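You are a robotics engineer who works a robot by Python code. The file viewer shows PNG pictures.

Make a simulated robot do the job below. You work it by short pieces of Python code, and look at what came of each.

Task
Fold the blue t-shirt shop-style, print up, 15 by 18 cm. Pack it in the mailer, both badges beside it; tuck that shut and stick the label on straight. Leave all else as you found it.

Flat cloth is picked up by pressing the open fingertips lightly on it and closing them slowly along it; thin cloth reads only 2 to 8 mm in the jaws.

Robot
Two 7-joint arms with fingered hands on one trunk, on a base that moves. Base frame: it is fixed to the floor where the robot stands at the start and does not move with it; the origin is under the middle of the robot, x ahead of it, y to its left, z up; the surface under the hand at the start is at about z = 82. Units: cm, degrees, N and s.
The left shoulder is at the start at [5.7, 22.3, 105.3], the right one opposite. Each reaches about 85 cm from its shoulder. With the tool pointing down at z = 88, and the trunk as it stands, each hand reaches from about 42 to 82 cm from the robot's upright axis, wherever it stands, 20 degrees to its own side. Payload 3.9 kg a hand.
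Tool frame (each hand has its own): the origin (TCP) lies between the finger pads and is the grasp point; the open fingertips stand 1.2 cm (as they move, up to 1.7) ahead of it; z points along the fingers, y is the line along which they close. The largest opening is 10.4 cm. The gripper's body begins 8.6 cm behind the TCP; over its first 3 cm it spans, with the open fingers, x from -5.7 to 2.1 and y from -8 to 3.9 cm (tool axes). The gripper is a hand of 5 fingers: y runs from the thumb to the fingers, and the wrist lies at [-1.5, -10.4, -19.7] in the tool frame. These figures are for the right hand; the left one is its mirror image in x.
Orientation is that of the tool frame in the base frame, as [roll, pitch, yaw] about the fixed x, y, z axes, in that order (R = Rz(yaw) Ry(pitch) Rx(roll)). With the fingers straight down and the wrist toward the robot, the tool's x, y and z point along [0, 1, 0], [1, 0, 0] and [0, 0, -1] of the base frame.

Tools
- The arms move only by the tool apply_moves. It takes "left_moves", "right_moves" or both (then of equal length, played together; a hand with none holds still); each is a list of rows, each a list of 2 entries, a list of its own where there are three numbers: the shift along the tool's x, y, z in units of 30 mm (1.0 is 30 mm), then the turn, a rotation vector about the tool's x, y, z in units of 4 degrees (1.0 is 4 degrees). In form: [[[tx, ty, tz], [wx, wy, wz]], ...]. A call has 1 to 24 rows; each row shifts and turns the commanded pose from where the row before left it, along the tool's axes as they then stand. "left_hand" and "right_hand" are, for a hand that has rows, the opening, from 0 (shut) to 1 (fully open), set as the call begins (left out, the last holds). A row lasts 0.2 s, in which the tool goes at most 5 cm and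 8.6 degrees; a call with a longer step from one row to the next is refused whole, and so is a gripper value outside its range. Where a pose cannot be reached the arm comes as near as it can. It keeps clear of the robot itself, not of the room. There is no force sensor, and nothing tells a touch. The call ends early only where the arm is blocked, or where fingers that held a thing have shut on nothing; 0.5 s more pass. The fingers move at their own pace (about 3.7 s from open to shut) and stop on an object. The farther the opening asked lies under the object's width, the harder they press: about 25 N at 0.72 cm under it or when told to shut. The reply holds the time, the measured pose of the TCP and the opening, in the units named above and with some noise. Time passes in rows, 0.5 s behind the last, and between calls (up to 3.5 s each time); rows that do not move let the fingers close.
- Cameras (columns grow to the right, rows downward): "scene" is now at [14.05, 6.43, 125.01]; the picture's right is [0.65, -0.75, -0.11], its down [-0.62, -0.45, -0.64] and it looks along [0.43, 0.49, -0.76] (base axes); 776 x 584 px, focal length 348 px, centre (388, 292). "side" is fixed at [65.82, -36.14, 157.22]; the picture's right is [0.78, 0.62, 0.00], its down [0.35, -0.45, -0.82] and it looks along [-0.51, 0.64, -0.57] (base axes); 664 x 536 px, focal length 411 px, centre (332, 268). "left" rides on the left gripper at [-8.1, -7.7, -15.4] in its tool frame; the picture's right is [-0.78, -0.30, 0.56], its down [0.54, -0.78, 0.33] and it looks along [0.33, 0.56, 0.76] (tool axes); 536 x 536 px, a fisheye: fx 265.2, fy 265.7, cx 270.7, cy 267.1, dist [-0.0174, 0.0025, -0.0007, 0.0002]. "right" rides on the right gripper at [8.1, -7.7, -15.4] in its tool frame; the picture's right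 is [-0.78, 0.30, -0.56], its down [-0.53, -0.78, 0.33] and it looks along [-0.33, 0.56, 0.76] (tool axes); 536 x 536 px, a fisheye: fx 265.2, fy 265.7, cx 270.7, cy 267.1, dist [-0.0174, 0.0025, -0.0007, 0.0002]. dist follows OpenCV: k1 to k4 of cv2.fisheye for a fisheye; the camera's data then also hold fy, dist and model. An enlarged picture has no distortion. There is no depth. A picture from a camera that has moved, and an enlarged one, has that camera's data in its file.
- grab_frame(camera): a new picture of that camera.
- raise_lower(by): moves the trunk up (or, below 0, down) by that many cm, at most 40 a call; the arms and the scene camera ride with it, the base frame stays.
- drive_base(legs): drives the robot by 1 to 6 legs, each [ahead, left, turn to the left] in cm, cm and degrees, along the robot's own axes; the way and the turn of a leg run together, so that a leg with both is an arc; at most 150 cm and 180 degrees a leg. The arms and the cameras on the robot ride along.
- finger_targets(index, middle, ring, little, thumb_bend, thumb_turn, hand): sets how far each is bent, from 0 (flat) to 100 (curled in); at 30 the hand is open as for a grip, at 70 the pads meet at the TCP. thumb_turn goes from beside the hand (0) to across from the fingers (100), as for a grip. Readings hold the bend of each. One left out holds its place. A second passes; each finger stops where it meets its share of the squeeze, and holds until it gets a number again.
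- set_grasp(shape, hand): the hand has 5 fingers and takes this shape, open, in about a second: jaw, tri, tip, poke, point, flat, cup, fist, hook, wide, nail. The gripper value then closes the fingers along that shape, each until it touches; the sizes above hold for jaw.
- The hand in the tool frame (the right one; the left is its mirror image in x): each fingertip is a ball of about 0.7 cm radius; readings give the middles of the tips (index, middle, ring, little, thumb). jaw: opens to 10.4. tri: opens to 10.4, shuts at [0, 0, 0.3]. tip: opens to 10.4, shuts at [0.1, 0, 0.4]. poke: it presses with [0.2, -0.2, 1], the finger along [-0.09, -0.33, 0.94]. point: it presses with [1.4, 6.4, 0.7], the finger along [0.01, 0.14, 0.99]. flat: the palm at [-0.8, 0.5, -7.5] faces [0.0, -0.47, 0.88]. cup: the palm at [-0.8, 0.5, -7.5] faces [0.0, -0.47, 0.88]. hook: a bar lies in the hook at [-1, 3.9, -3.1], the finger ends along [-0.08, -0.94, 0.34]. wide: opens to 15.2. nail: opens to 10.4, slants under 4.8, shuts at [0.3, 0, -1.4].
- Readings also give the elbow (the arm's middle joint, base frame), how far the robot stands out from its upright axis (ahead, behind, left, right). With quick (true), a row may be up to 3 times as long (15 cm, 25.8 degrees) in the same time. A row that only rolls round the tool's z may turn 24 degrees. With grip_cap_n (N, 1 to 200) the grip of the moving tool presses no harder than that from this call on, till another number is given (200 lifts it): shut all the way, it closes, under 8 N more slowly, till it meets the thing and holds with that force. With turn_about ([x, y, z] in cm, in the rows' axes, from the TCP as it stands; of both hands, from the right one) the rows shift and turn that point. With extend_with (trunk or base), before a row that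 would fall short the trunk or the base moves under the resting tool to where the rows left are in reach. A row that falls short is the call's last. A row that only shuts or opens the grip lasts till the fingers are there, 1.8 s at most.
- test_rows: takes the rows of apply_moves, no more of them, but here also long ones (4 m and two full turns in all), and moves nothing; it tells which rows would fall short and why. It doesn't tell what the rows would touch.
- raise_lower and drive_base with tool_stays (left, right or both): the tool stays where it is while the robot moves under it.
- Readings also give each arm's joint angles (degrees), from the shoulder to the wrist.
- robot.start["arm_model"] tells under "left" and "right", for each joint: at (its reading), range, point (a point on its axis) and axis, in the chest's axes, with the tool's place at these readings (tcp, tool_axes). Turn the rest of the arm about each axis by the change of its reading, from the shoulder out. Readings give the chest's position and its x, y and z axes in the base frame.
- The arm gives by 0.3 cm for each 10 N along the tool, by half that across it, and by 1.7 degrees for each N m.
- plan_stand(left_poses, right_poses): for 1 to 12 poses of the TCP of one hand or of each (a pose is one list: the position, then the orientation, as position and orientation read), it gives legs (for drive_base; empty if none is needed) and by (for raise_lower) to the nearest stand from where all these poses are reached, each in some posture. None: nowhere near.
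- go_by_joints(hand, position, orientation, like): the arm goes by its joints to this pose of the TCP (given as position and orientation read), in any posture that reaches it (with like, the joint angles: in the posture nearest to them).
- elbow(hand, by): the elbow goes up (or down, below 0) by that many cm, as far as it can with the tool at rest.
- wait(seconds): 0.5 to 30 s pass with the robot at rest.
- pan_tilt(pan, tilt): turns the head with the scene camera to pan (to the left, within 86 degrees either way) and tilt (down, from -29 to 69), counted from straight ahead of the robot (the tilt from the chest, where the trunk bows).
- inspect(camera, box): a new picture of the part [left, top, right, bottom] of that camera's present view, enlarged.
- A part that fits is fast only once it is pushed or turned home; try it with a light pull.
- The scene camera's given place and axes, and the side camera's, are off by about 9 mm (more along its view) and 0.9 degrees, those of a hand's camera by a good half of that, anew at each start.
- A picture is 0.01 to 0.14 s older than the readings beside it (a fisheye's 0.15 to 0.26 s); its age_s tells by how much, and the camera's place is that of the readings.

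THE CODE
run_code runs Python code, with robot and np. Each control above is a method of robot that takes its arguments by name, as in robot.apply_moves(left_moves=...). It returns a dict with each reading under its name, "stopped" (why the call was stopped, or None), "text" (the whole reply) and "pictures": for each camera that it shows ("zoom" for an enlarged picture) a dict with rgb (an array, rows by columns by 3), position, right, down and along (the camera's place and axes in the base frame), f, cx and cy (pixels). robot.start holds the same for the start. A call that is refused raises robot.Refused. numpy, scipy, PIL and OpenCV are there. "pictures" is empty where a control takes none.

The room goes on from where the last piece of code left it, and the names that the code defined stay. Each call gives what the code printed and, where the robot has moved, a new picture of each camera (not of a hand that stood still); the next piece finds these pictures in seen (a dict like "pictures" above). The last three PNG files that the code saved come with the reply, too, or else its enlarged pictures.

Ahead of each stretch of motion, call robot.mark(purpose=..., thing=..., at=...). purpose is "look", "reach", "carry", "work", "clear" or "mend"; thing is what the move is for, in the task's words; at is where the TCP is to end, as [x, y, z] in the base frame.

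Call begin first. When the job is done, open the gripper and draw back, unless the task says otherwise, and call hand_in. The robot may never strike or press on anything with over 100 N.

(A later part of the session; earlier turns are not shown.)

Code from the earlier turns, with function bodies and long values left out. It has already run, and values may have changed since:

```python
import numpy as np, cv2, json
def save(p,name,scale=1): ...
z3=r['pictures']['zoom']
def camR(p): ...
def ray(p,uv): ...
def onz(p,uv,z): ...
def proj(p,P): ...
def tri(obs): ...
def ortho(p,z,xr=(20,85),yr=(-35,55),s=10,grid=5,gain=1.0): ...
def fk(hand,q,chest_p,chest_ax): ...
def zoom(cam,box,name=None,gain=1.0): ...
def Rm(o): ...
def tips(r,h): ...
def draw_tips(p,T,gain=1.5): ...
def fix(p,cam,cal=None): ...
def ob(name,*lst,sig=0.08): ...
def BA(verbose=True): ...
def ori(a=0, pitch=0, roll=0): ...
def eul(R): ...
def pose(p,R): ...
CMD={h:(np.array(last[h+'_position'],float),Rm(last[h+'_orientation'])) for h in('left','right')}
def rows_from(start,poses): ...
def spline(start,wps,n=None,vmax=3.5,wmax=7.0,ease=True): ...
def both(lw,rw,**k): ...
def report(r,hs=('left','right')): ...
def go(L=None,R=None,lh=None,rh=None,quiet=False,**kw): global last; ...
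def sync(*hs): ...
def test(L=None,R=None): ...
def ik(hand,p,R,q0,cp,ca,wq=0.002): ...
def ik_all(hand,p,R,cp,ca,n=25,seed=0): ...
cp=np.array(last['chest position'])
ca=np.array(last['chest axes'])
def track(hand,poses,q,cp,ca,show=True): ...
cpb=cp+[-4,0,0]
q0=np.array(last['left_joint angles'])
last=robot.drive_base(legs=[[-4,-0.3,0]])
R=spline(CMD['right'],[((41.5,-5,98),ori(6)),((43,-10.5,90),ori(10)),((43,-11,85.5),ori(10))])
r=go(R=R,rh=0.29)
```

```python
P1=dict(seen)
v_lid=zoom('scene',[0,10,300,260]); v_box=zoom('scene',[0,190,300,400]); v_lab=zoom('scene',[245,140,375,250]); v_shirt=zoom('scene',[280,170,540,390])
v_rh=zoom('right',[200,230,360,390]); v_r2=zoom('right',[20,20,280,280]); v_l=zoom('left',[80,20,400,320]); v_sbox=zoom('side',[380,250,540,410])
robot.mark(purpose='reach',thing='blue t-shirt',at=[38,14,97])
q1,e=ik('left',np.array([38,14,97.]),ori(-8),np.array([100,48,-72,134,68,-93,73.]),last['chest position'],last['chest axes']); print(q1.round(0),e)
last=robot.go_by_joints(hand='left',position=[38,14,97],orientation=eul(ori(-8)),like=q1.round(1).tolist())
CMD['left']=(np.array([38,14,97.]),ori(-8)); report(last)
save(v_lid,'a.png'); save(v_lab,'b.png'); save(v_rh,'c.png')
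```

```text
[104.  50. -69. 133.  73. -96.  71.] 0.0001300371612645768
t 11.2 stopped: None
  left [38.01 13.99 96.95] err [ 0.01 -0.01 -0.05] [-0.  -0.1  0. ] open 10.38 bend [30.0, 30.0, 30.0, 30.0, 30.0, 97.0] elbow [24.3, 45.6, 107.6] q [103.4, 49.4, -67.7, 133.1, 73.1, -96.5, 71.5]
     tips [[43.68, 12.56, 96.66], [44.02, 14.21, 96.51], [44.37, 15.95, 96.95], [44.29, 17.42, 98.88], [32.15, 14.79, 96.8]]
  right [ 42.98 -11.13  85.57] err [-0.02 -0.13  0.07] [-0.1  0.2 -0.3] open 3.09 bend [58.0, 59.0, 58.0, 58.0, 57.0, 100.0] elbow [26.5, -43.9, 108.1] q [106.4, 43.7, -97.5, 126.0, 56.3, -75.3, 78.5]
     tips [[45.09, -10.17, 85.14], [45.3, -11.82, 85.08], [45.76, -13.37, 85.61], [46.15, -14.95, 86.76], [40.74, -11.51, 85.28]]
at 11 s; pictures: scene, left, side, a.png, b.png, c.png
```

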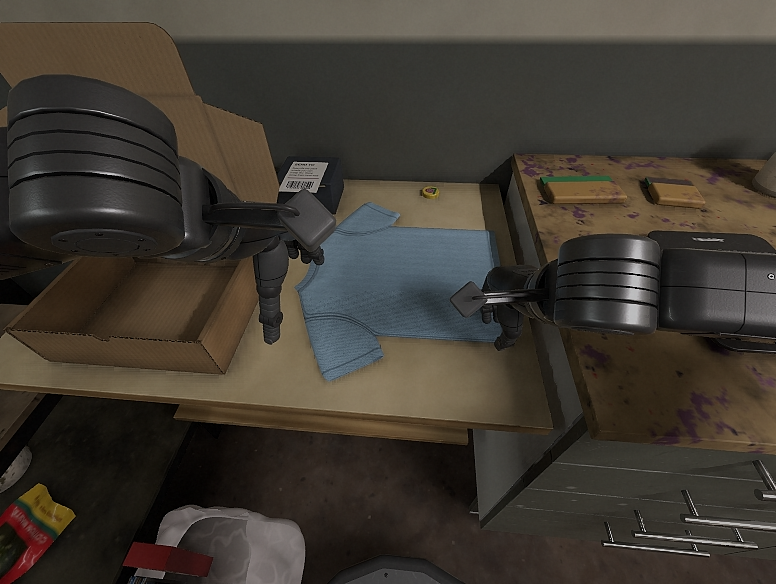

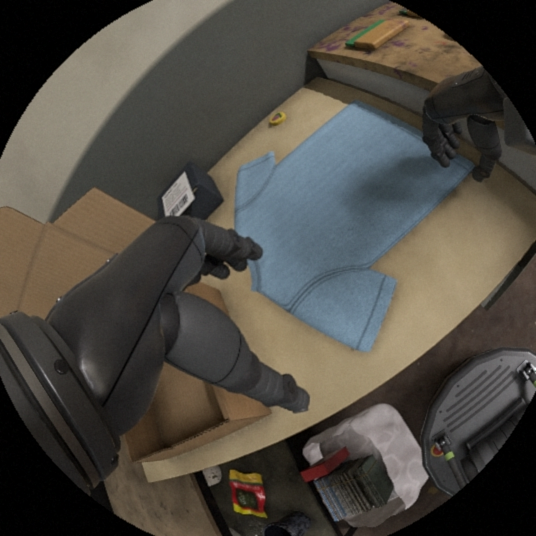

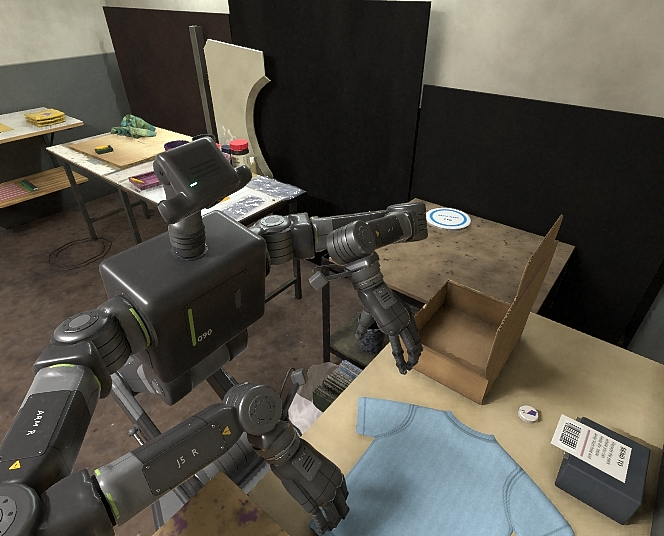

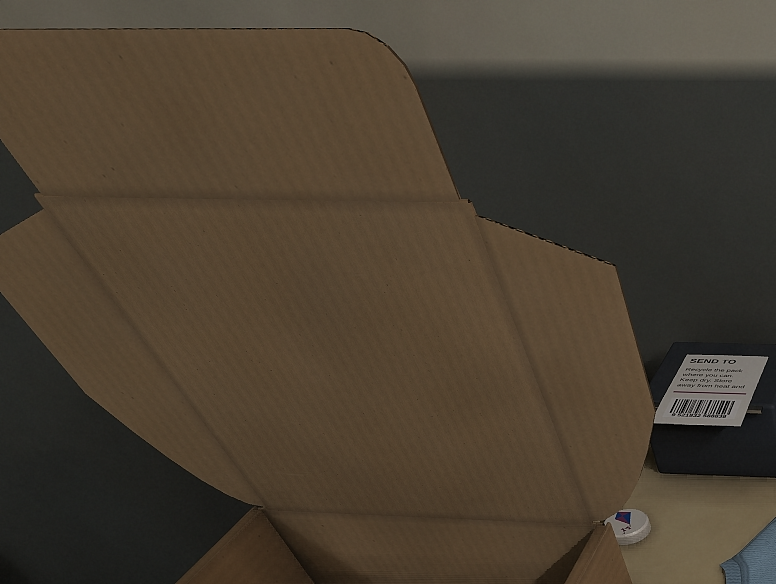

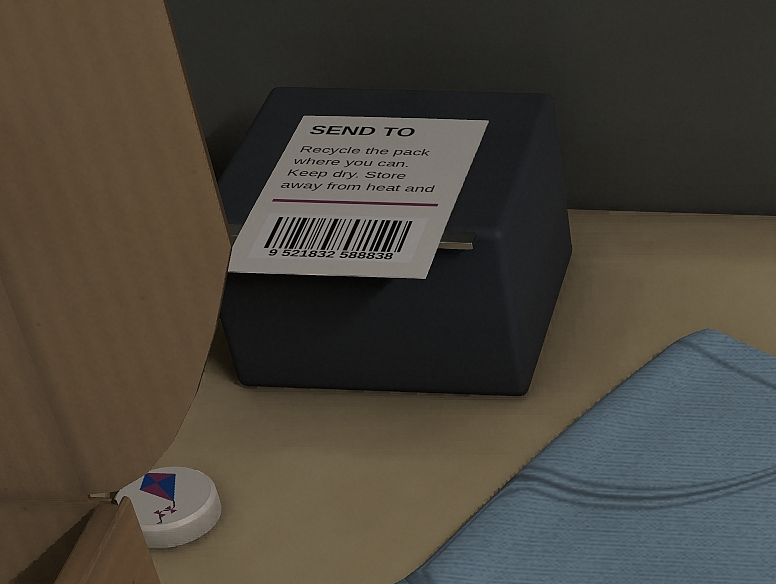

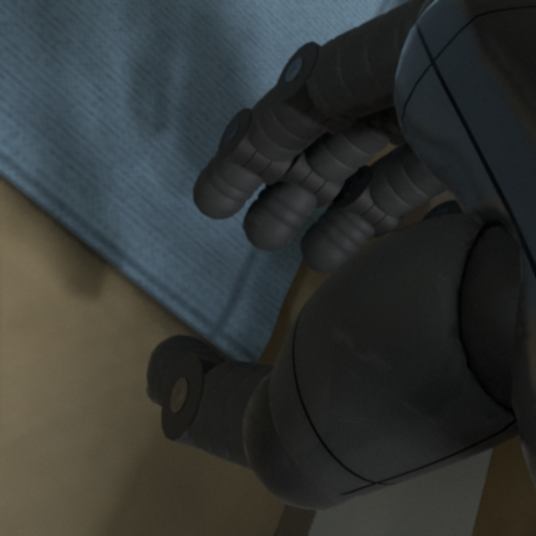

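```python
v_l2=zoom('left',[240,200,440,400]); v_r3=zoom('right',[0,110,170,280])
save(np.hstack([v_l2['rgb'],v_r3['rgb']]),'a.png'); save(np.clip(v_shirt['rgb']*1.3,0,255).astype(np.uint8),'b.png')
print(onz(fix(v_rh,'right'),(257,362),82.4))
```

```text
[ 43.39955832 -14.70158621  82.4       ]
at 11 s; pictures: a.png, b.png
```

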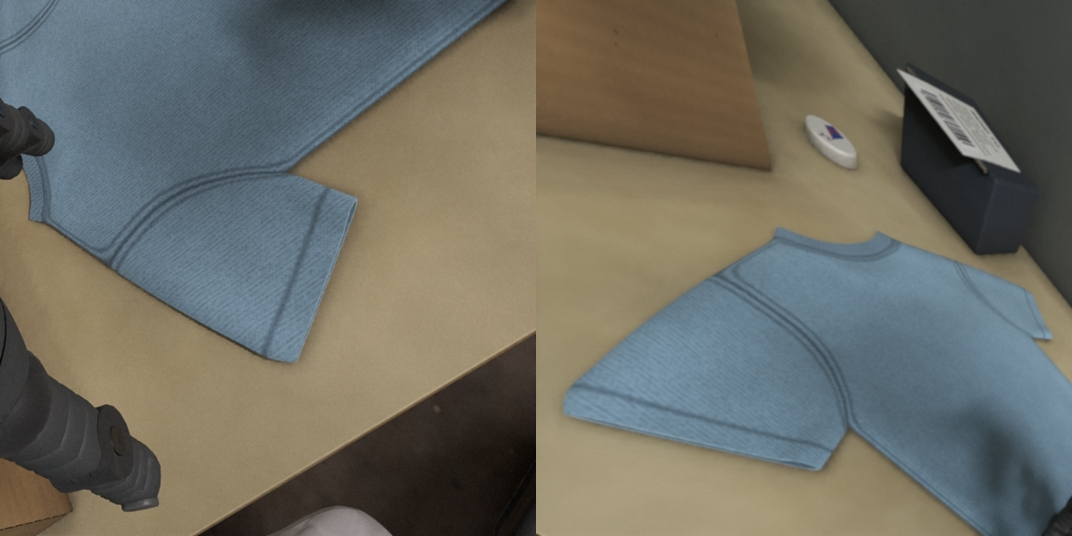

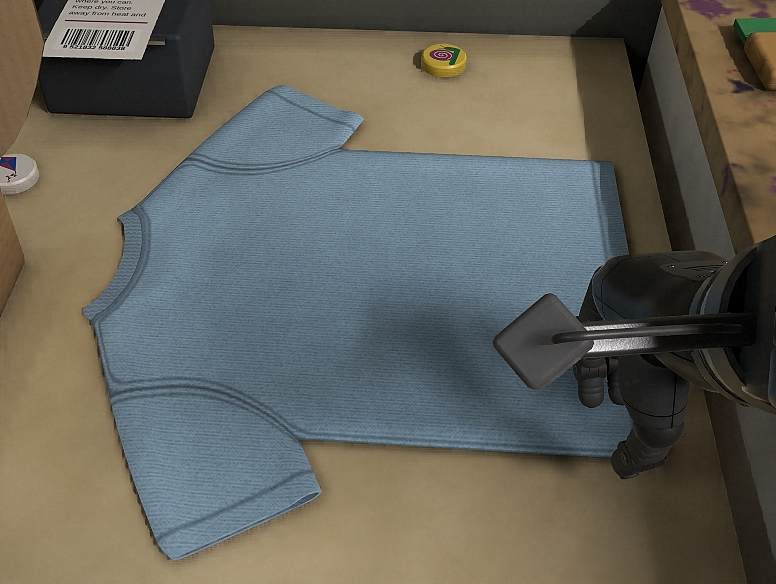

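```python
ob('slv_n_out',('left',v_l2,(296,362)),('right',v_r3,(28,414)),('scene',v_shirt,(169,559)),sig=0.1)
ob('slv_n_in',('left',v_l2,(357,200)),('right',v_r3,(285,470)),('scene',v_shirt,(320,491)),sig=0.08)
ob('pit_n',('left',v_l2,(290,173)),('right',v_r3,(313,429)),('scene',v_shirt,(299,438)),sig=0.08)
ob('col_n',('left',v_l2,(29,219)),('right',v_r3,(241,228)),('scene',v_shirt,(82,311)),sig=0.1)
ob('col_f',('right',v_r3,(343,232)),('scene',v_shirt,(117,217)),sig=0.1)
ob('slv_f_in',('right',v_r3,(517,338)),('scene',v_shirt,(364,119)),sig=0.15)
ob('pit_f',('scene',v_shirt,(341,148)),sig=0.15)
ob('T_bx_br',('right',v_r3,(236,170)),sig=0.12)
ob('hem_n',('right',v_rh,(257,362)),sig=0.12)
ob('lab_nr',('scene',v_lab,(427,278)));ob('lab_fr',('scene',v_lab,(489,120)),('right',v_r3,(485,171)));ob('lab_fl',('scene',v_lab,(303,116)));ob('lab_nl',('scene',v_lab,(229,271)),('right',v_r3,(361,69)))
ob('Rwing',('scene',v_lid,(615,265)),sig=0.12)
ob('yel',('scene',v_shirt,(444,57)),sig=0.12)
ob('wht',('scene',v_lab,(163,497)),('side',z3,(199,113)),('right',v_r3,(296,137)),sig=0.15)
PT,ZT=BA()
```

```text
table 82.3 +- 0.13 cost 47.66233748797566
scene [-0.18 -0.02 -0.6   0.25  0.14 -0.26]
side [-0.3   0.39  0.12  0.27  0.04 -0.19]
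left [ 0.21 -0.14  0.52 -0.05 -0.05  0.11]
right [ 0.11 -0.47 -0.17  0.54 -0.51 -0.12]
Lwing [ 56.27  58.81 107.87] [0.2, 0.06, 0.12]
Rwing [ 56.05  20.73 107.99] [0.15, 0.08, 0.14, 0.04]
T_bx_br [56.21 26.4  82.3 ] [0.15, 0.26, 0.2, 0.17, 0.07]
T_bx_fl [34.92 53.26 82.3 ] [0.04, 0.04]
T_bx_fr [34.82 26.55 82.29] [0.06, 0.03, 0.1]
T_corner_fl [31.2  64.25 82.3 ] [0.01, 0.01]
T_disp [73.46 18.12 82.32] [0.12, 0.21, 0.09, 0.09]
bx_br_top [56.2  26.41 90.14] [0.11, 0.17, 0.03, 0.15]
bx_fl_top [34.92 53.15 90.17] [0.07, 0.07, 0.05]
bx_fr_top [34.91 26.58 90.2 ] [0.08, 0.04, 0.04]
bx_in_bl [55.4  51.87 83.  ] [0.09, 0.07, 0.13]
col_f [61.09 21.04 82.38] [0.1, 0.05, 0.24, 0.09, 0.04, 0.09]
col_n [52.11 21.34 82.1 ] [0.23, 0.15, 0.04, 0.09, 0.11, 0.08, 0.05]
hem_n [ 42.99 -14.48  82.67] [0.01, 0.13, 0.22]
lab_fl [81.38 27.86 89.73] [0.09, 0.04, 0.09, 0.24, 0.11]
lab_fr [81.35 20.08 89.86] [0.01, 0.04, 0.06, 0.05, 0.01, 0.09]
lab_nl [69.93 27.5  89.73] [0.1, 0.04, 0.11, 0.11]
lab_nr [69.99 20.08 89.65] [0.03, 0.01, 0.05, 0.02, 0.02]
pit_f [70.02  5.74 82.43] [0.03, 0.02, 0.01, 0.03]
pit_n [42.76  5.97 82.38] [0.04, 0.03, 0.05, 0.06, 0.09, 0.06, 0.1]
slv_f_in [73.33  4.19 82.91] [0.21, 0.09, 0.12, 0.04]
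slv_f_out [78.   11.6  82.47] [0.29, 0.09, 0.29]
slv_n_in [39.31  4.43 82.63] [0.1, 0.04, 0.17, 0.03, 0.06, 0.04, 0.04]
slv_n_out [34.77 11.81 82.34] [0.16, 0.05, 0.17, 0.12, 0.12, 0.02, 0.11]
wht [64.97 29.97 83.18] [0.09, 0.05, 0.07]
yel [82.96 -2.   82.76] [0.19, 0.09, 0.08, 0.08]
at 11 s; pictures: none, as the robot has not moved
```

```python
robot.mark(purpose='reach',thing='blue t-shirt',at=[38,10.8,83.3])
RL=ori(-8,2.3); RR=ori(10,3.5)
L,R=both([((38,11.3,88),RL),((38,10.8,83.6),RL)],[((43.4,-11,83.6),RR)],vmax=1.6)
L=L+[L[-1]]*max(0,13-len(L)); R=R+[R[-1]]*(len(L)-len(R))
print(len(L))
r=go(L,R,lh=0.29)
r=go([((38,10.8,83.3),RL)]*2,[((43.4,-11,83.3),RR)]*2)
```

```text
13
t 14.8 stopped: None
  left [37.99 10.81 83.64] err [-0.01  0.01  0.04] [0.1 0.3 0.1] open 3.03 bend [59.0, 58.0, 58.0, 58.0, 58.0, 100.0] elbow [25.5, 44.0, 100.5] q [87.3, 45.6, -82.4, 137.4, 44.7, -90.0, 81.2]
     tips [[40.07, 9.9, 83.33], [40.42, 11.57, 83.2], [40.68, 13.16, 83.65], [40.96, 14.71, 84.96], [35.73, 11.13, 83.27]]
  right [ 43.36 -11.1   83.62] err [-0.04 -0.1   0.02] [-0.1  0.1  0.2] open 3.09 bend [58.0, 59.0, 58.0, 58.0, 57.0, 100.0] elbow [26.4, -44.1, 106.5] q [103.0, 44.4, -99.2, 127.5, 47.7, -73.8, 81.3]
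     tips [[45.48, -10.12, 83.33], [45.71, -11.77, 83.27], [46.15, -13.32, 83.8], [46.49, -14.9, 84.96], [41.15, -11.5, 83.19]]
t 15.4 stopped: None
  left [37.97 10.81 83.41] err [-0.03  0.01  0.11] [0.  0.3 0.1] open 3.03 bend [59.0, 58.0, 58.0, 58.0, 58.0, 100.0] elbow [25.5, 44.0, 100.3] q [87.0, 45.6, -82.6, 137.4, 44.3, -89.8, 81.2]
     tips [[40.05, 9.9, 83.11], [40.4, 11.57, 82.97], [40.66, 13.16, 83.41], [40.94, 14.71, 84.72], [35.71, 11.13, 83.04]]
  right [ 43.34 -11.1   83.38] err [-0.06 -0.1   0.08] [-0.1  0.1  0.2] open 3.09 bend [58.0, 59.0, 58.0, 58.0, 57.0, 100.0] elbow [26.4, -44.1, 106.3] q [102.6, 44.3, -99.3, 127.5, 47.2, -73.7, 81.4]
     tips [[45.46, -10.12, 83.09], [45.69, -11.77, 83.03], [46.13, -13.32, 83.56], [46.47, -14.9, 84.72], [41.13, -11.5, 82.95]]
at 15 s; pictures: scene, right, left, side
```

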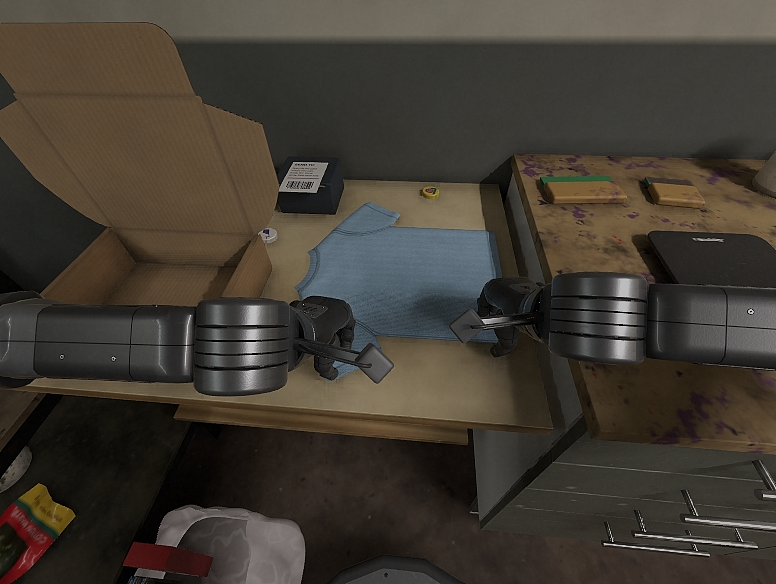

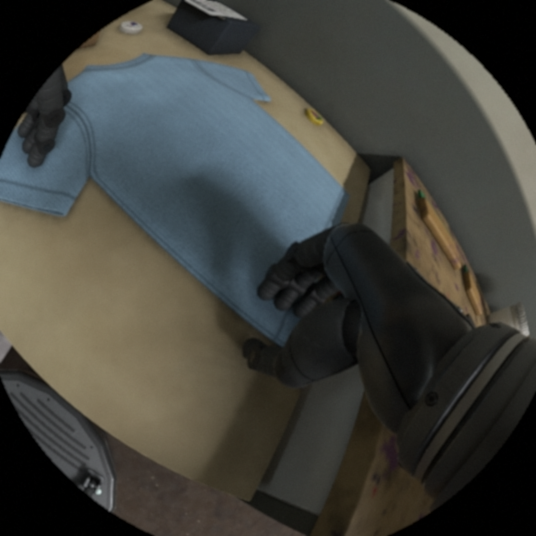

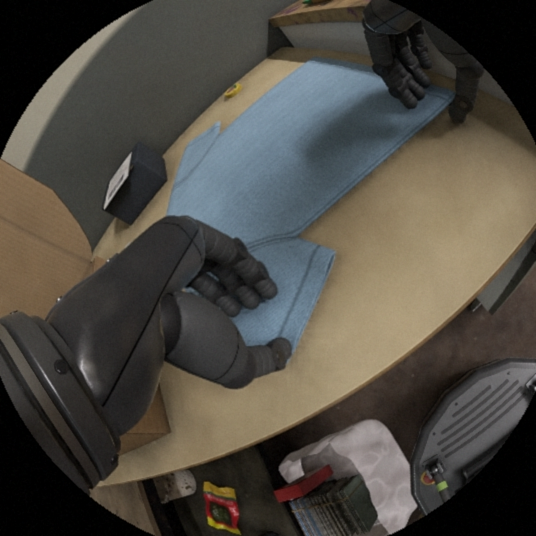

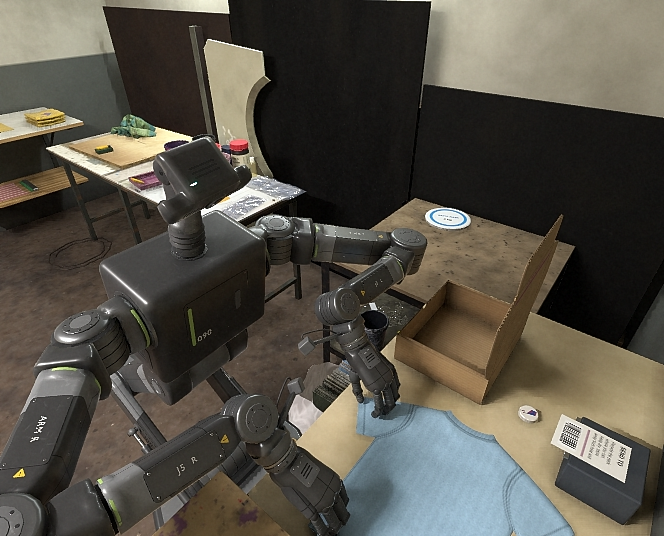

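```python
def zz(*specs,name='a.png',gain=1.4):
    ps=[zoom(c,b) for c,b in specs]
    h=min(p['rgb'].shape[0] for p in ps)
    save(np.clip(np.hstack([p['rgb'][:h] for p in ps]).astype(float)*gain,0,255).astype(np.uint8),name)
    return ps
zz(('left',[385,55,485,155]),('left',[210,260,330,380]),name='a.png',gain=1.6)
zz(('right',[220,260,340,380]),('side',[345,375,415,445]),name='b.png',gain=1.8);
```

```text
at 15 s; pictures: a.png, b.png
```

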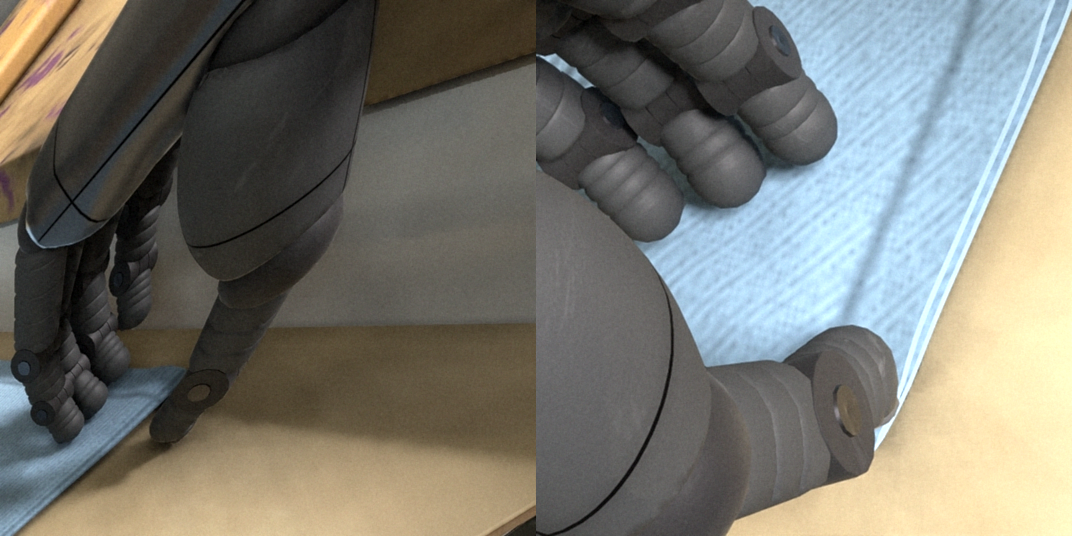

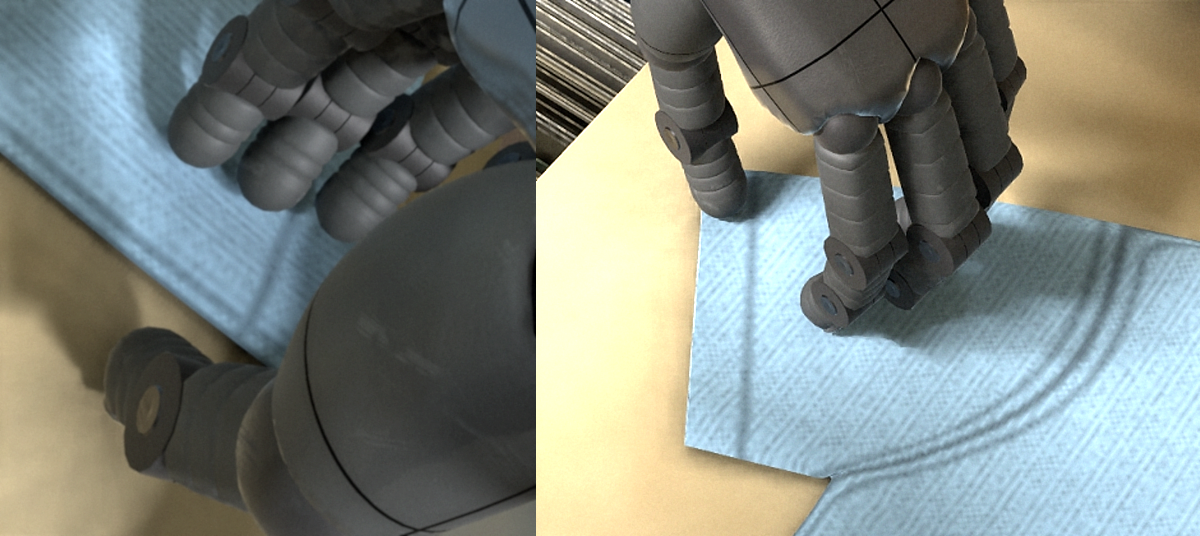

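```python
r=go([((38,10.8,83.0),RL)]*2,[((43.4,-11,83.0),RR)]*2)
print(r['left_fingertips'],r['right_fingertips'])
zz(('left',[400,70,480,150]),('left',[210,260,330,380]),name='a.png',gain=1.6);
```

```text
t 15.9 stopped: None
  left [37.96 10.78 83.41] err [-0.04 -0.02  0.41] [0.  0.2 0.1] open 2.85 bend [59.0, 58.0, 58.0, 58.0, 59.0, 100.0] elbow [25.5, 44.0, 100.3] q [86.8, 45.6, -82.6, 137.2, 44.1, -89.6, 81.2]
     tips [[40.04, 9.87, 83.11], [40.4, 11.54, 82.97], [40.65, 13.13, 83.42], [40.93, 14.68, 84.73], [35.87, 11.11, 83.01]]
  right [ 43.29 -11.1   83.33] err [-0.11 -0.1   0.33] [-0.   0.   0.2] open 3.12 bend [58.0, 58.0, 58.0, 58.0, 57.0, 100.0] elbow [26.4, -44.1, 106.3] q [102.3, 44.3, -99.3, 127.4, 46.9, -73.5, 81.4]
     tips [[45.41, -10.12, 83.05], [45.64, -11.76, 82.98], [46.08, -13.32, 83.51], [46.42, -14.91, 84.67], [41.08, -11.5, 82.89]]
[[-0.62, 2.17, 0.38], [1.09, 2.29, 0.52], [2.7, 2.34, 0.08], [4.27, 2.45, -1.23], [0.04, -2.13, 0.32]] [[0.59, 2.24, 0.42], [-1.07, 2.17, 0.48], [-2.68, 2.36, -0.04], [-4.3, 2.48, -1.19], [0.0, -2.27, 0.3]]
at 16 s; pictures: scene, side, a.png
```

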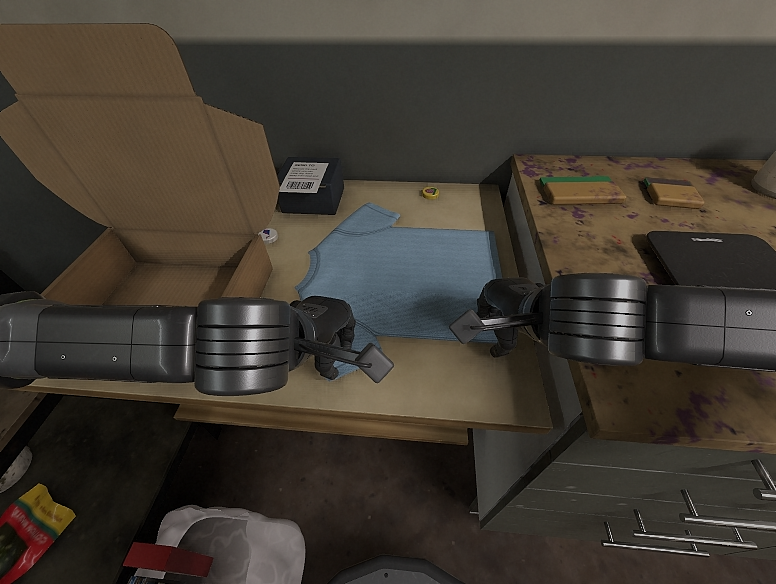

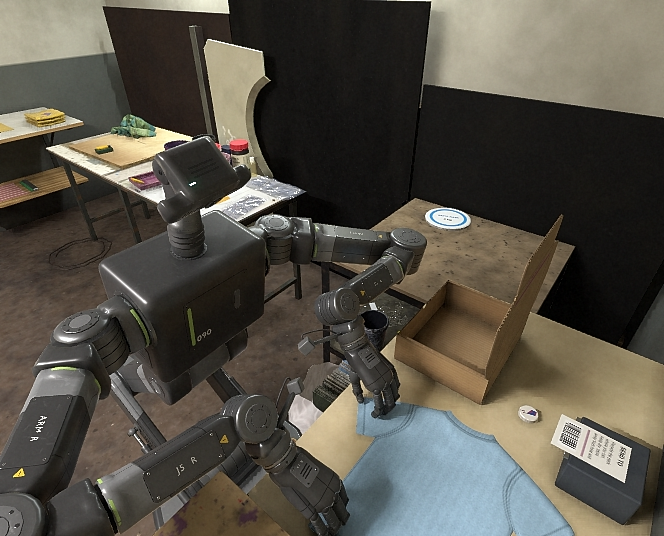

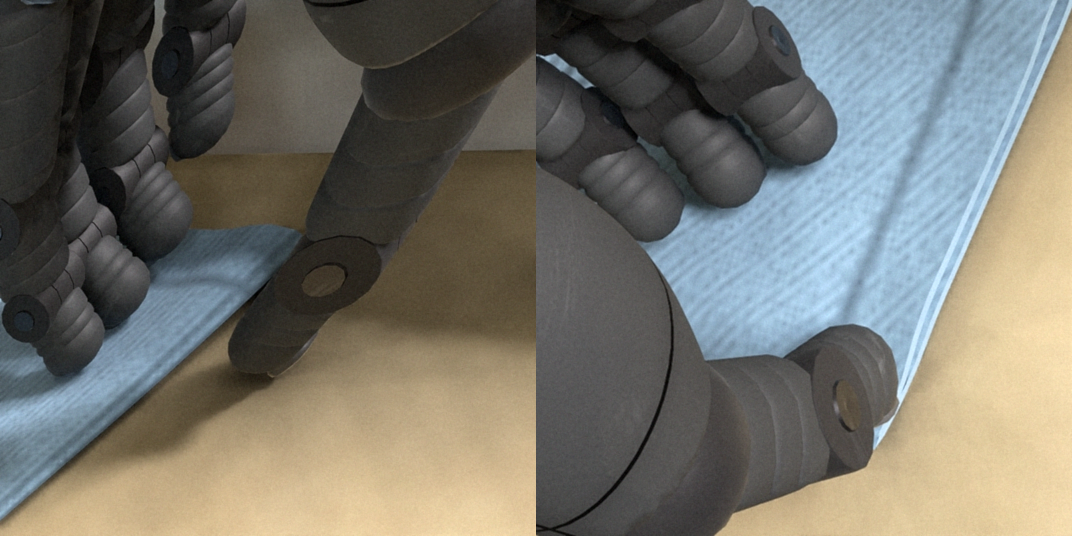

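```python
def sweep(h,d,z,n=6,rest=3):
    p,R=CMD[h]; u=R[:,1].copy(); u[2]=0; u/=np.linalg.norm(u); out=[]
    for i in range(1,n+1):
        q=p+u*d*i/n; q[2]=z; out.append((q,R))
    return out+[out[-1]]*rest
robot.mark(purpose='reach',thing='blue t-shirt',at=[39.3,10.6,83.3])
r=go(sweep('left',1.3,83.27),sweep('right',1.4,83.22),lh=0,rh=0)
print(r['left_fingertips'],r['right_fingertips'])
zz(('left',[385,60,475,150]),('left',[220,250,340,370]),name='a.png',gain=1.6)
zz(('right',[220,240,340,360]),('side',[345,375,415,445]),name='b.png',gain=1.8);
```

```text
t 18.3 stopped: None
  left [39.27 10.6  83.3 ] err [-0.02 -0.02  0.03] [ 0.1 -0.   0.1] open 0.0 bend [70.0, 72.0, 72.0, 72.0, 70.0, 100.0] elbow [25.7, 43.7, 100.2] q [86.8, 44.9, -82.5, 134.9, 43.8, -88.6, 79.8]
     tips [[39.38, 9.79, 82.85], [39.62, 11.74, 83.02], [39.74, 13.42, 83.18], [40.03, 14.8, 84.5], [39.29, 10.75, 83.09]]
  right [ 44.68 -10.85  83.33] err [-0.1  -0.09  0.11] [-0.1  0.1  0.2] open 0.0 bend [70.0, 71.0, 72.0, 72.0, 70.0, 100.0] elbow [26.8, -43.7, 106.2] q [102.3, 43.3, -98.9, 124.6, 47.7, -72.6, 79.9]
     tips [[44.89, -10.15, 82.92], [45.09, -12.04, 82.94], [45.22, -13.67, 83.29], [45.57, -15.01, 84.49], [44.86, -11.06, 83.16]]
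[[-0.79, 0.2, 0.46], [1.18, 0.18, 0.29], [2.86, 0.07, 0.13], [4.27, 0.22, -1.18], [0.15, -0.01, 0.21]] [[0.65, 0.31, 0.43], [-1.24, 0.17, 0.4], [-2.87, 0.03, 0.05], [-4.25, 0.21, -1.14], [-0.24, 0.13, 0.18]]
at 18 s; pictures: scene, right, left, side, a.png, b.png
```

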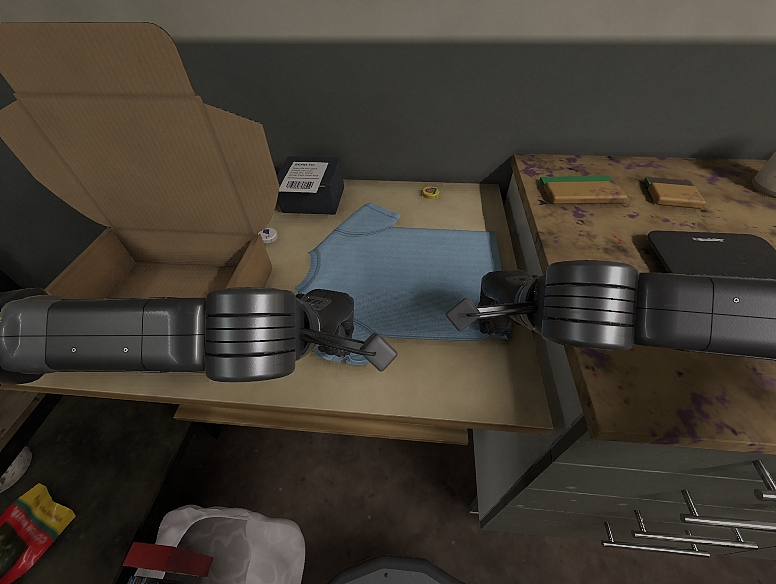

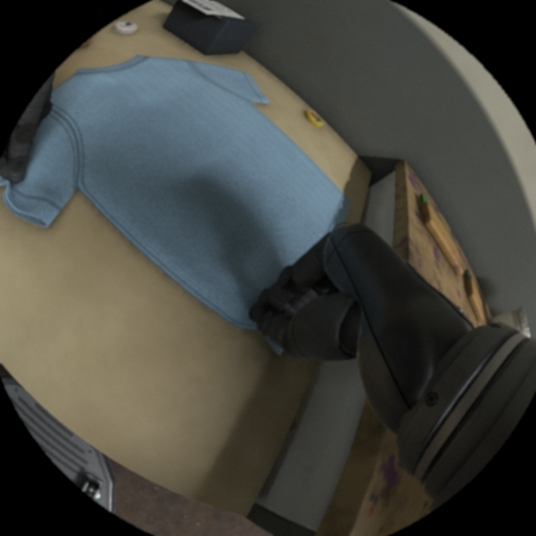

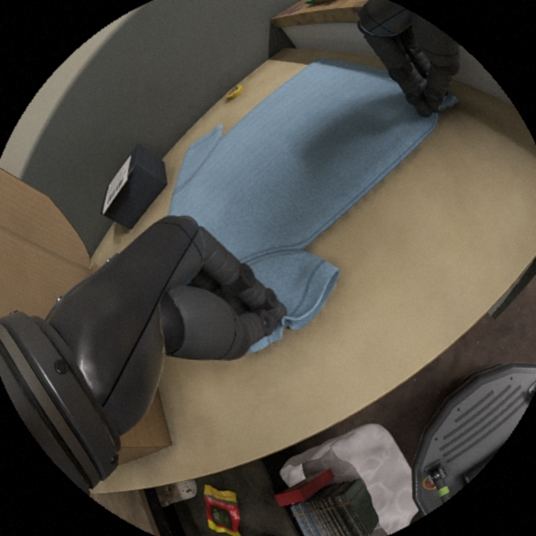

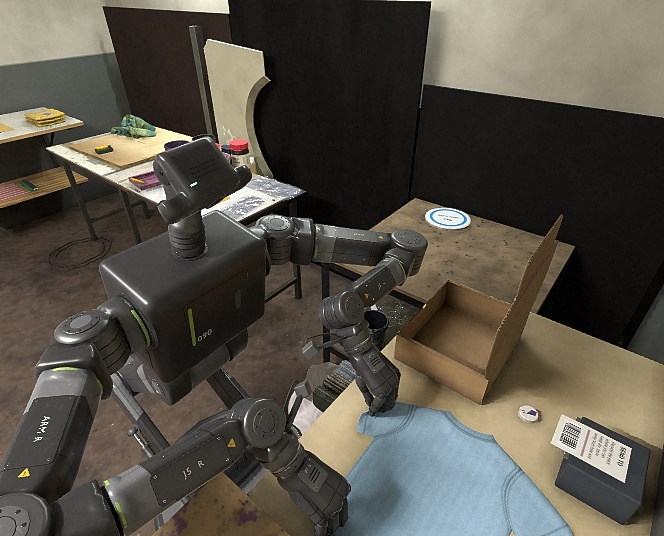

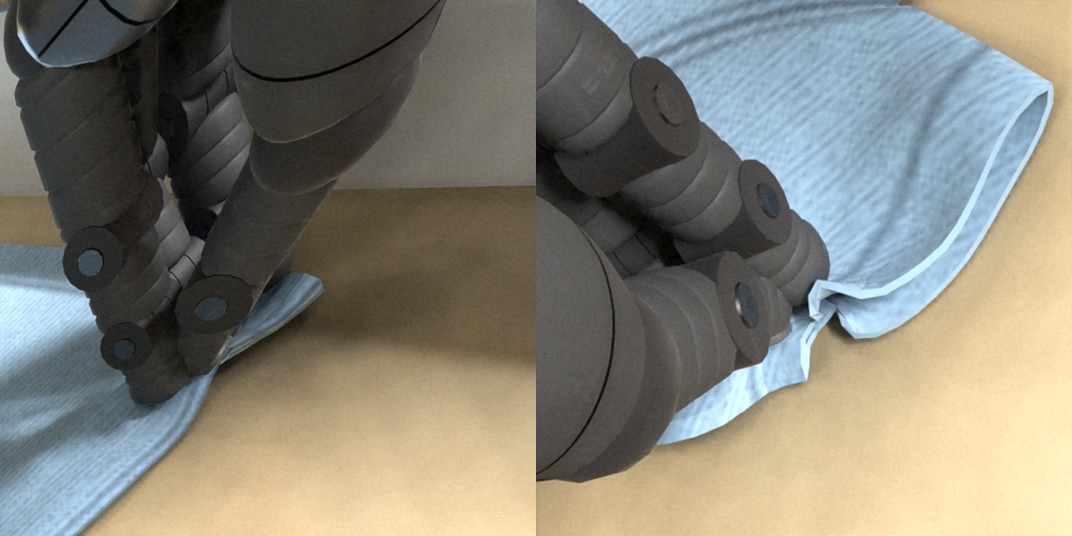

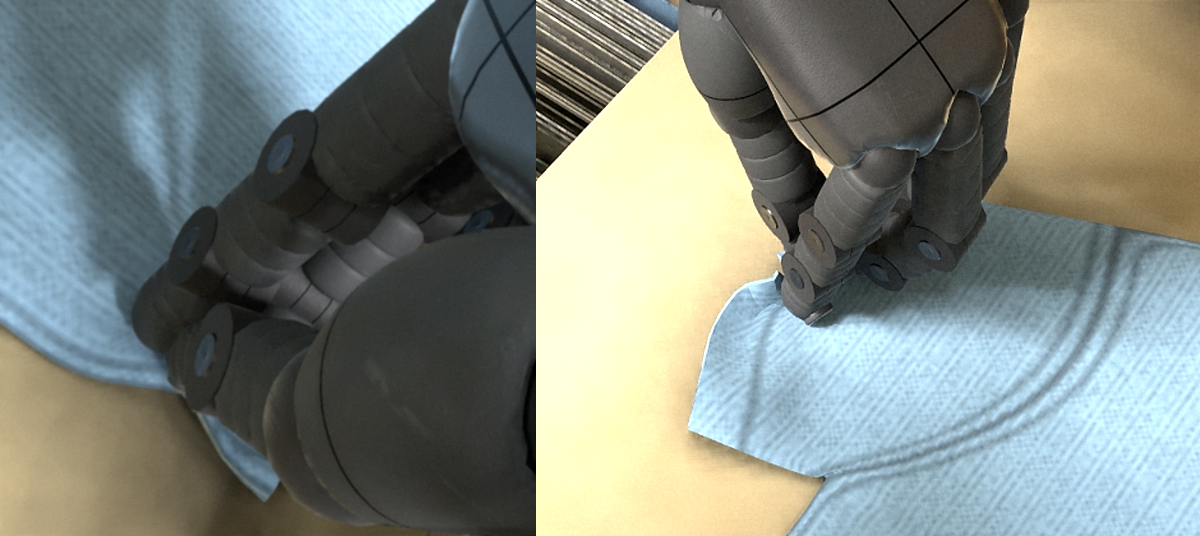

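```python
robot.mark(purpose='work',thing='blue t-shirt',at=[45.2,10.6,90.0])
L,R=both([((40.6,10.6,86.4),ori(-8,0)),((45.2,10.6,90.0),ori(-8,-8))],[((45.3,-10.9,84.8),ori(10,0)),((47.2,-10.9,86.2),ori(10,-8))],vmax=1.5)
r=go(L,R)
zz(('left',[330,20,500,190]),('right',[0,60,200,260]),name='a.png',gain=1.4)
zz(('side',[290,350,470,536]),('right',[190,220,370,400]),name='b.png',gain=1.4);
```

```text
t 20.6 stopped: None
  left [45.25 10.49 90.05] err [ 0.05 -0.11  0.05] [-0.2  0.  -0. ] open 0.0 bend [70.0, 71.0, 71.0, 71.0, 70.0, 100.0] elbow [28.3, 41.1, 104.5] q [96.8, 39.1, -75.5, 114.4, 66.8, -90.2, 64.4]
     tips [[45.27, 9.69, 89.57], [45.69, 11.5, 89.65], [45.92, 13.2, 89.9], [46.64, 14.61, 91.12], [44.65, 10.79, 89.77]]
  right [ 47.09 -10.98  86.3 ] err [-0.11 -0.08  0.1 ] [0.3 0.1 0.3] open 0.0 bend [70.0, 71.0, 71.0, 71.0, 70.0, 100.0] elbow [28.0, -41.9, 108.8] q [107.5, 39.3, -95.9, 111.0, 69.3, -73.5, 65.7]
     tips [[47.04, -10.26, 85.86], [47.59, -12.1, 85.8], [47.87, -13.63, 86.12], [48.55, -15.11, 87.36], [46.66, -11.31, 86.14]]
at 22 s; pictures: scene, right, left, side, a.png, b.png
```

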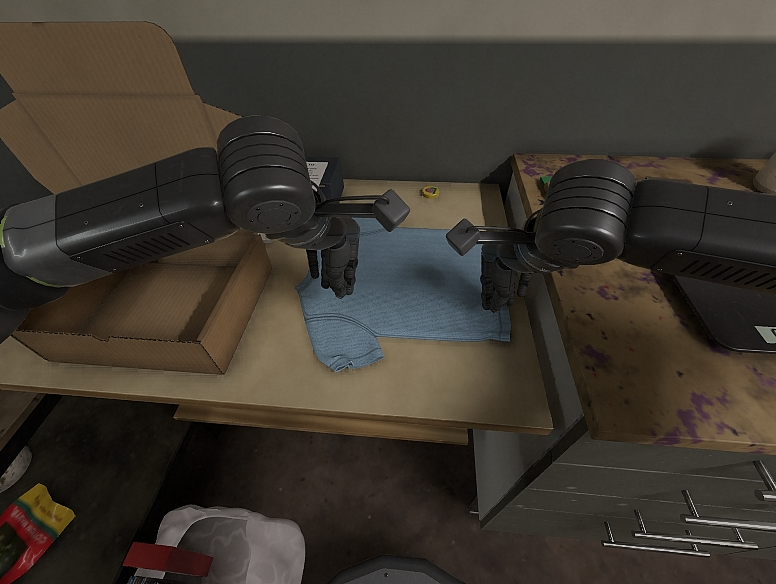

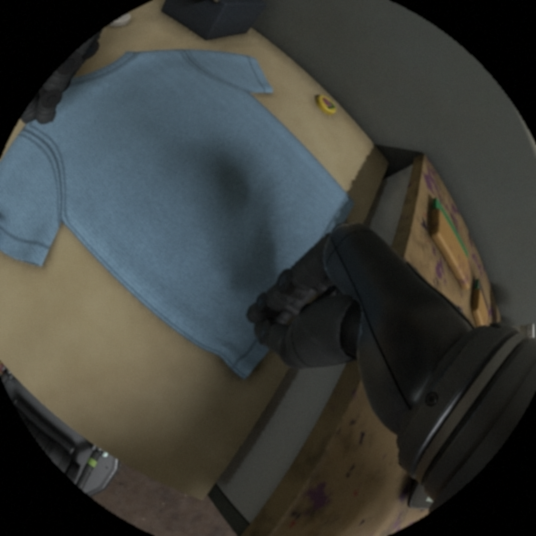

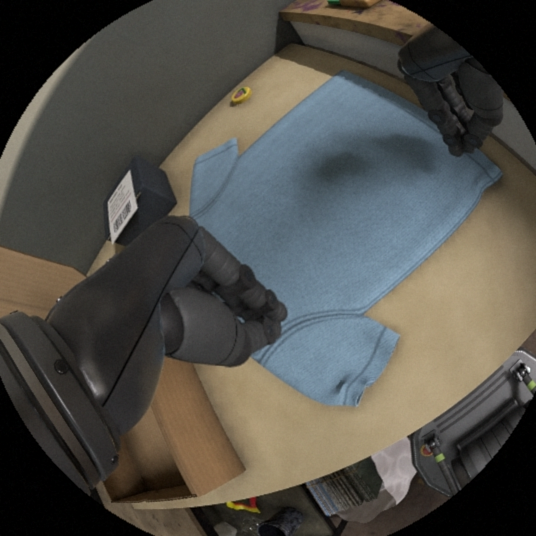

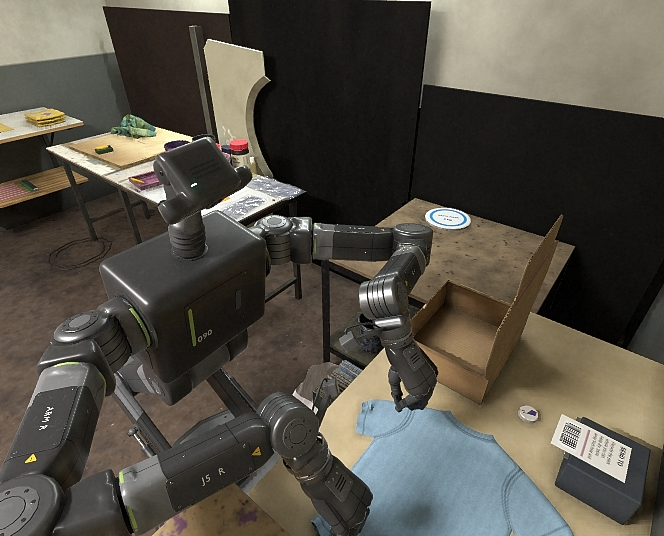

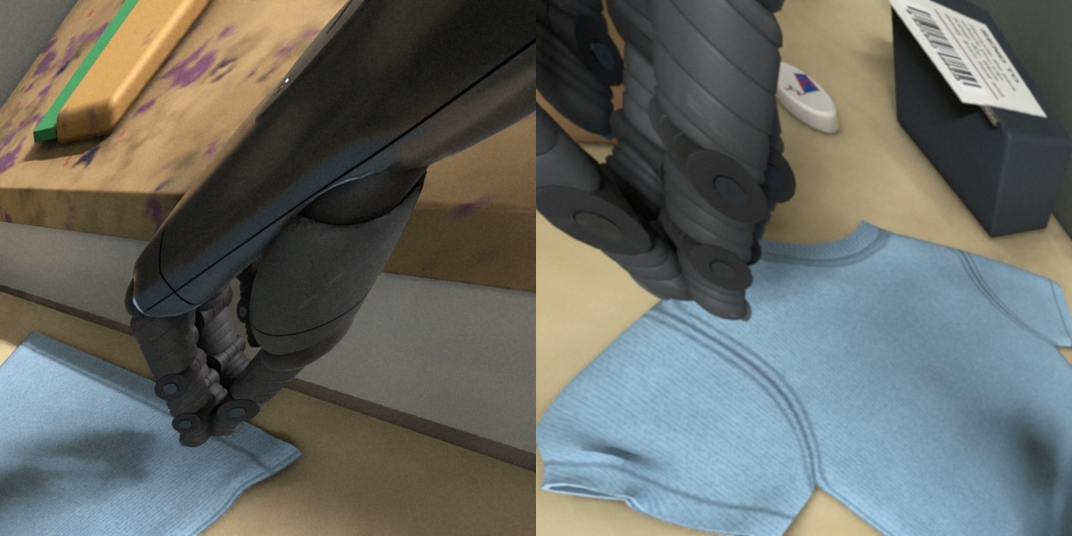

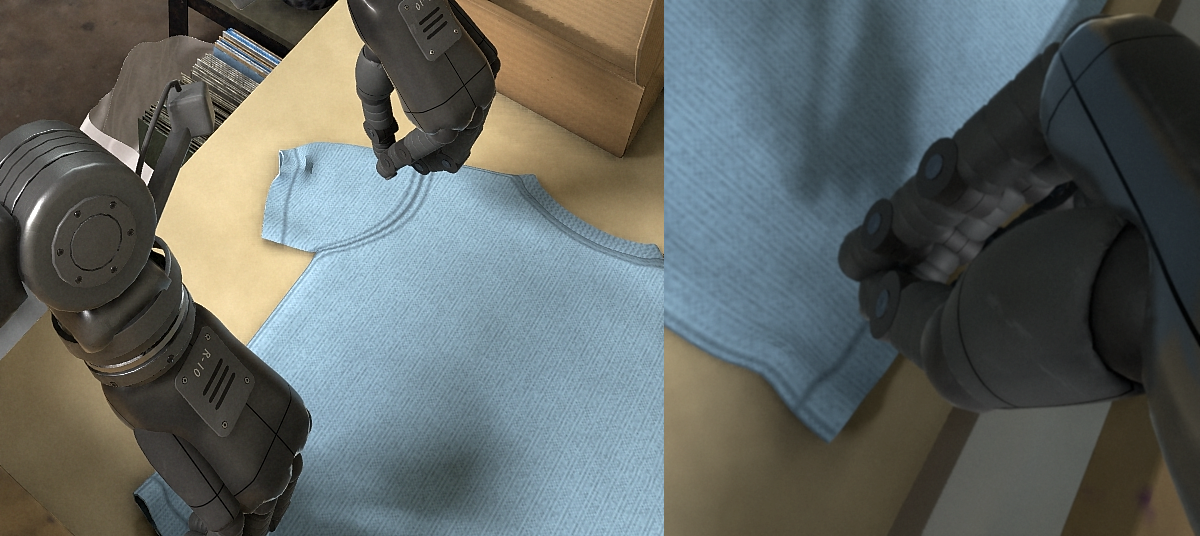

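```python
def top(cam,box,z=82.4,xr=(30,82),yr=(-20,28),s=14,gain=1.3,p=None):
    p=p or (zoom(cam,box) if box else robot.grab_frame(camera=cam)['pictures'][cam])
    return ortho(fix(p,cam),z,xr,yr,s,gain=gain)
save(np.hstack([top('scene',[280,190,540,390],xr=(30,62)),top('left',[250,120,520,420],xr=(30,62),gain=1.0)]),'a.png')
```

```text
at 23 s; pictures: a.png
```

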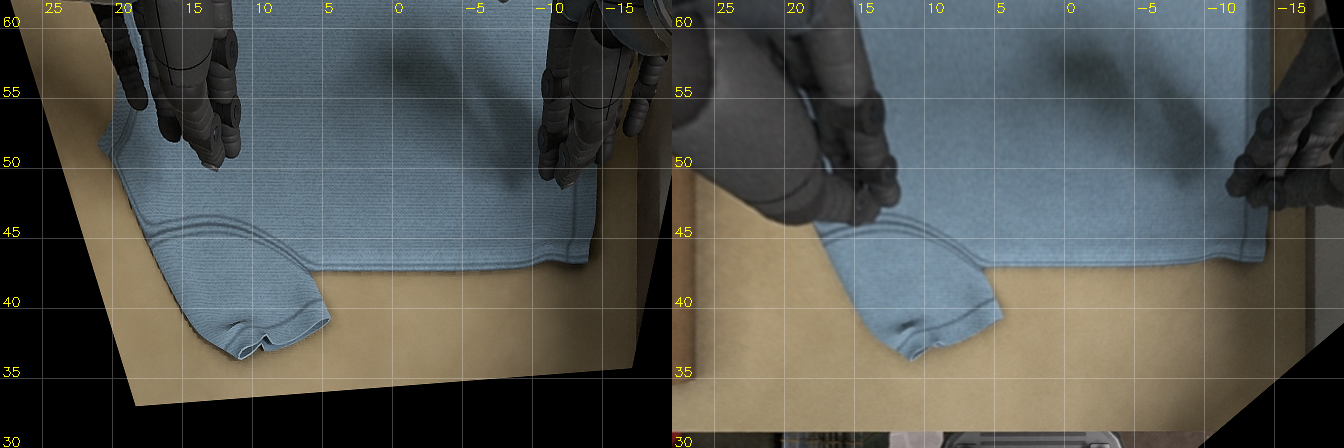

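```python
robot.mark(purpose='mend',thing='blue t-shirt',at=[40.35,10.45,83.4])
RL=ori(-8,1.5); RR=ori(10,2.0)
L=spline(CMD['left'],[((41.2,10.5,87),RL),((40.35,10.45,83.45),RL)],n=11)
R=spline(CMD['right'],[((45.2,-10.8,85.3),RR),((45.0,-10.8,83.35),RR)],n=11)
r=go(L,R,lh=0.52,rh=0.455)
print(r['left_fingertips'],r['right_fingertips'])
zz(('left',[385,55,485,155]),('left',[200,240,340,380]),name='a.png',gain=1.6)
zz(('right',[210,240,350,380]),('side',[345,375,425,455]),name='b.png',gain=1.8);
```

```text
t 26.0 stopped: None
  left [40.4  10.41 83.43] err [ 0.05 -0.04 -0.02] [0.1 0.1 0.1] open 5.43 bend [49.0, 49.0, 49.0, 49.0, 51.0, 100.0] elbow [26.1, 43.4, 100.6] q [88.0, 44.2, -82.5, 132.2, 45.8, -87.4, 78.4]
     tips [[43.66, 9.37, 83.16], [43.94, 11.04, 83.17], [44.28, 12.81, 83.33], [44.64, 14.07, 84.74], [36.9, 10.96, 83.05]]
  right [ 44.96 -10.91  83.42] err [-0.04 -0.11  0.07] [-0.1 -0.   0.2] open 4.71 bend [52.0, 52.0, 52.0, 52.0, 52.0, 100.0] elbow [27.0, -43.5, 106.8] q [103.7, 42.9, -99.6, 123.2, 50.3, -71.8, 78.8]
     tips [[47.96, -9.74, 83.18], [48.2, -11.44, 83.1], [48.47, -13.15, 83.52], [48.86, -14.52, 84.76], [41.87, -11.48, 83.03]]
[[-0.58, 3.36, 0.35], [1.11, 3.41, 0.35], [2.91, 3.51, 0.19], [4.21, 3.73, -1.21], [0.06, -3.55, 0.29]] [[0.62, 3.15, 0.35], [-1.09, 3.08, 0.43], [-2.83, 3.06, 0.01], [-4.25, 3.24, -1.22], [-0.01, -3.15, 0.28]]
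at 26 s; pictures: scene, right, left, side, a.png, b.png
```

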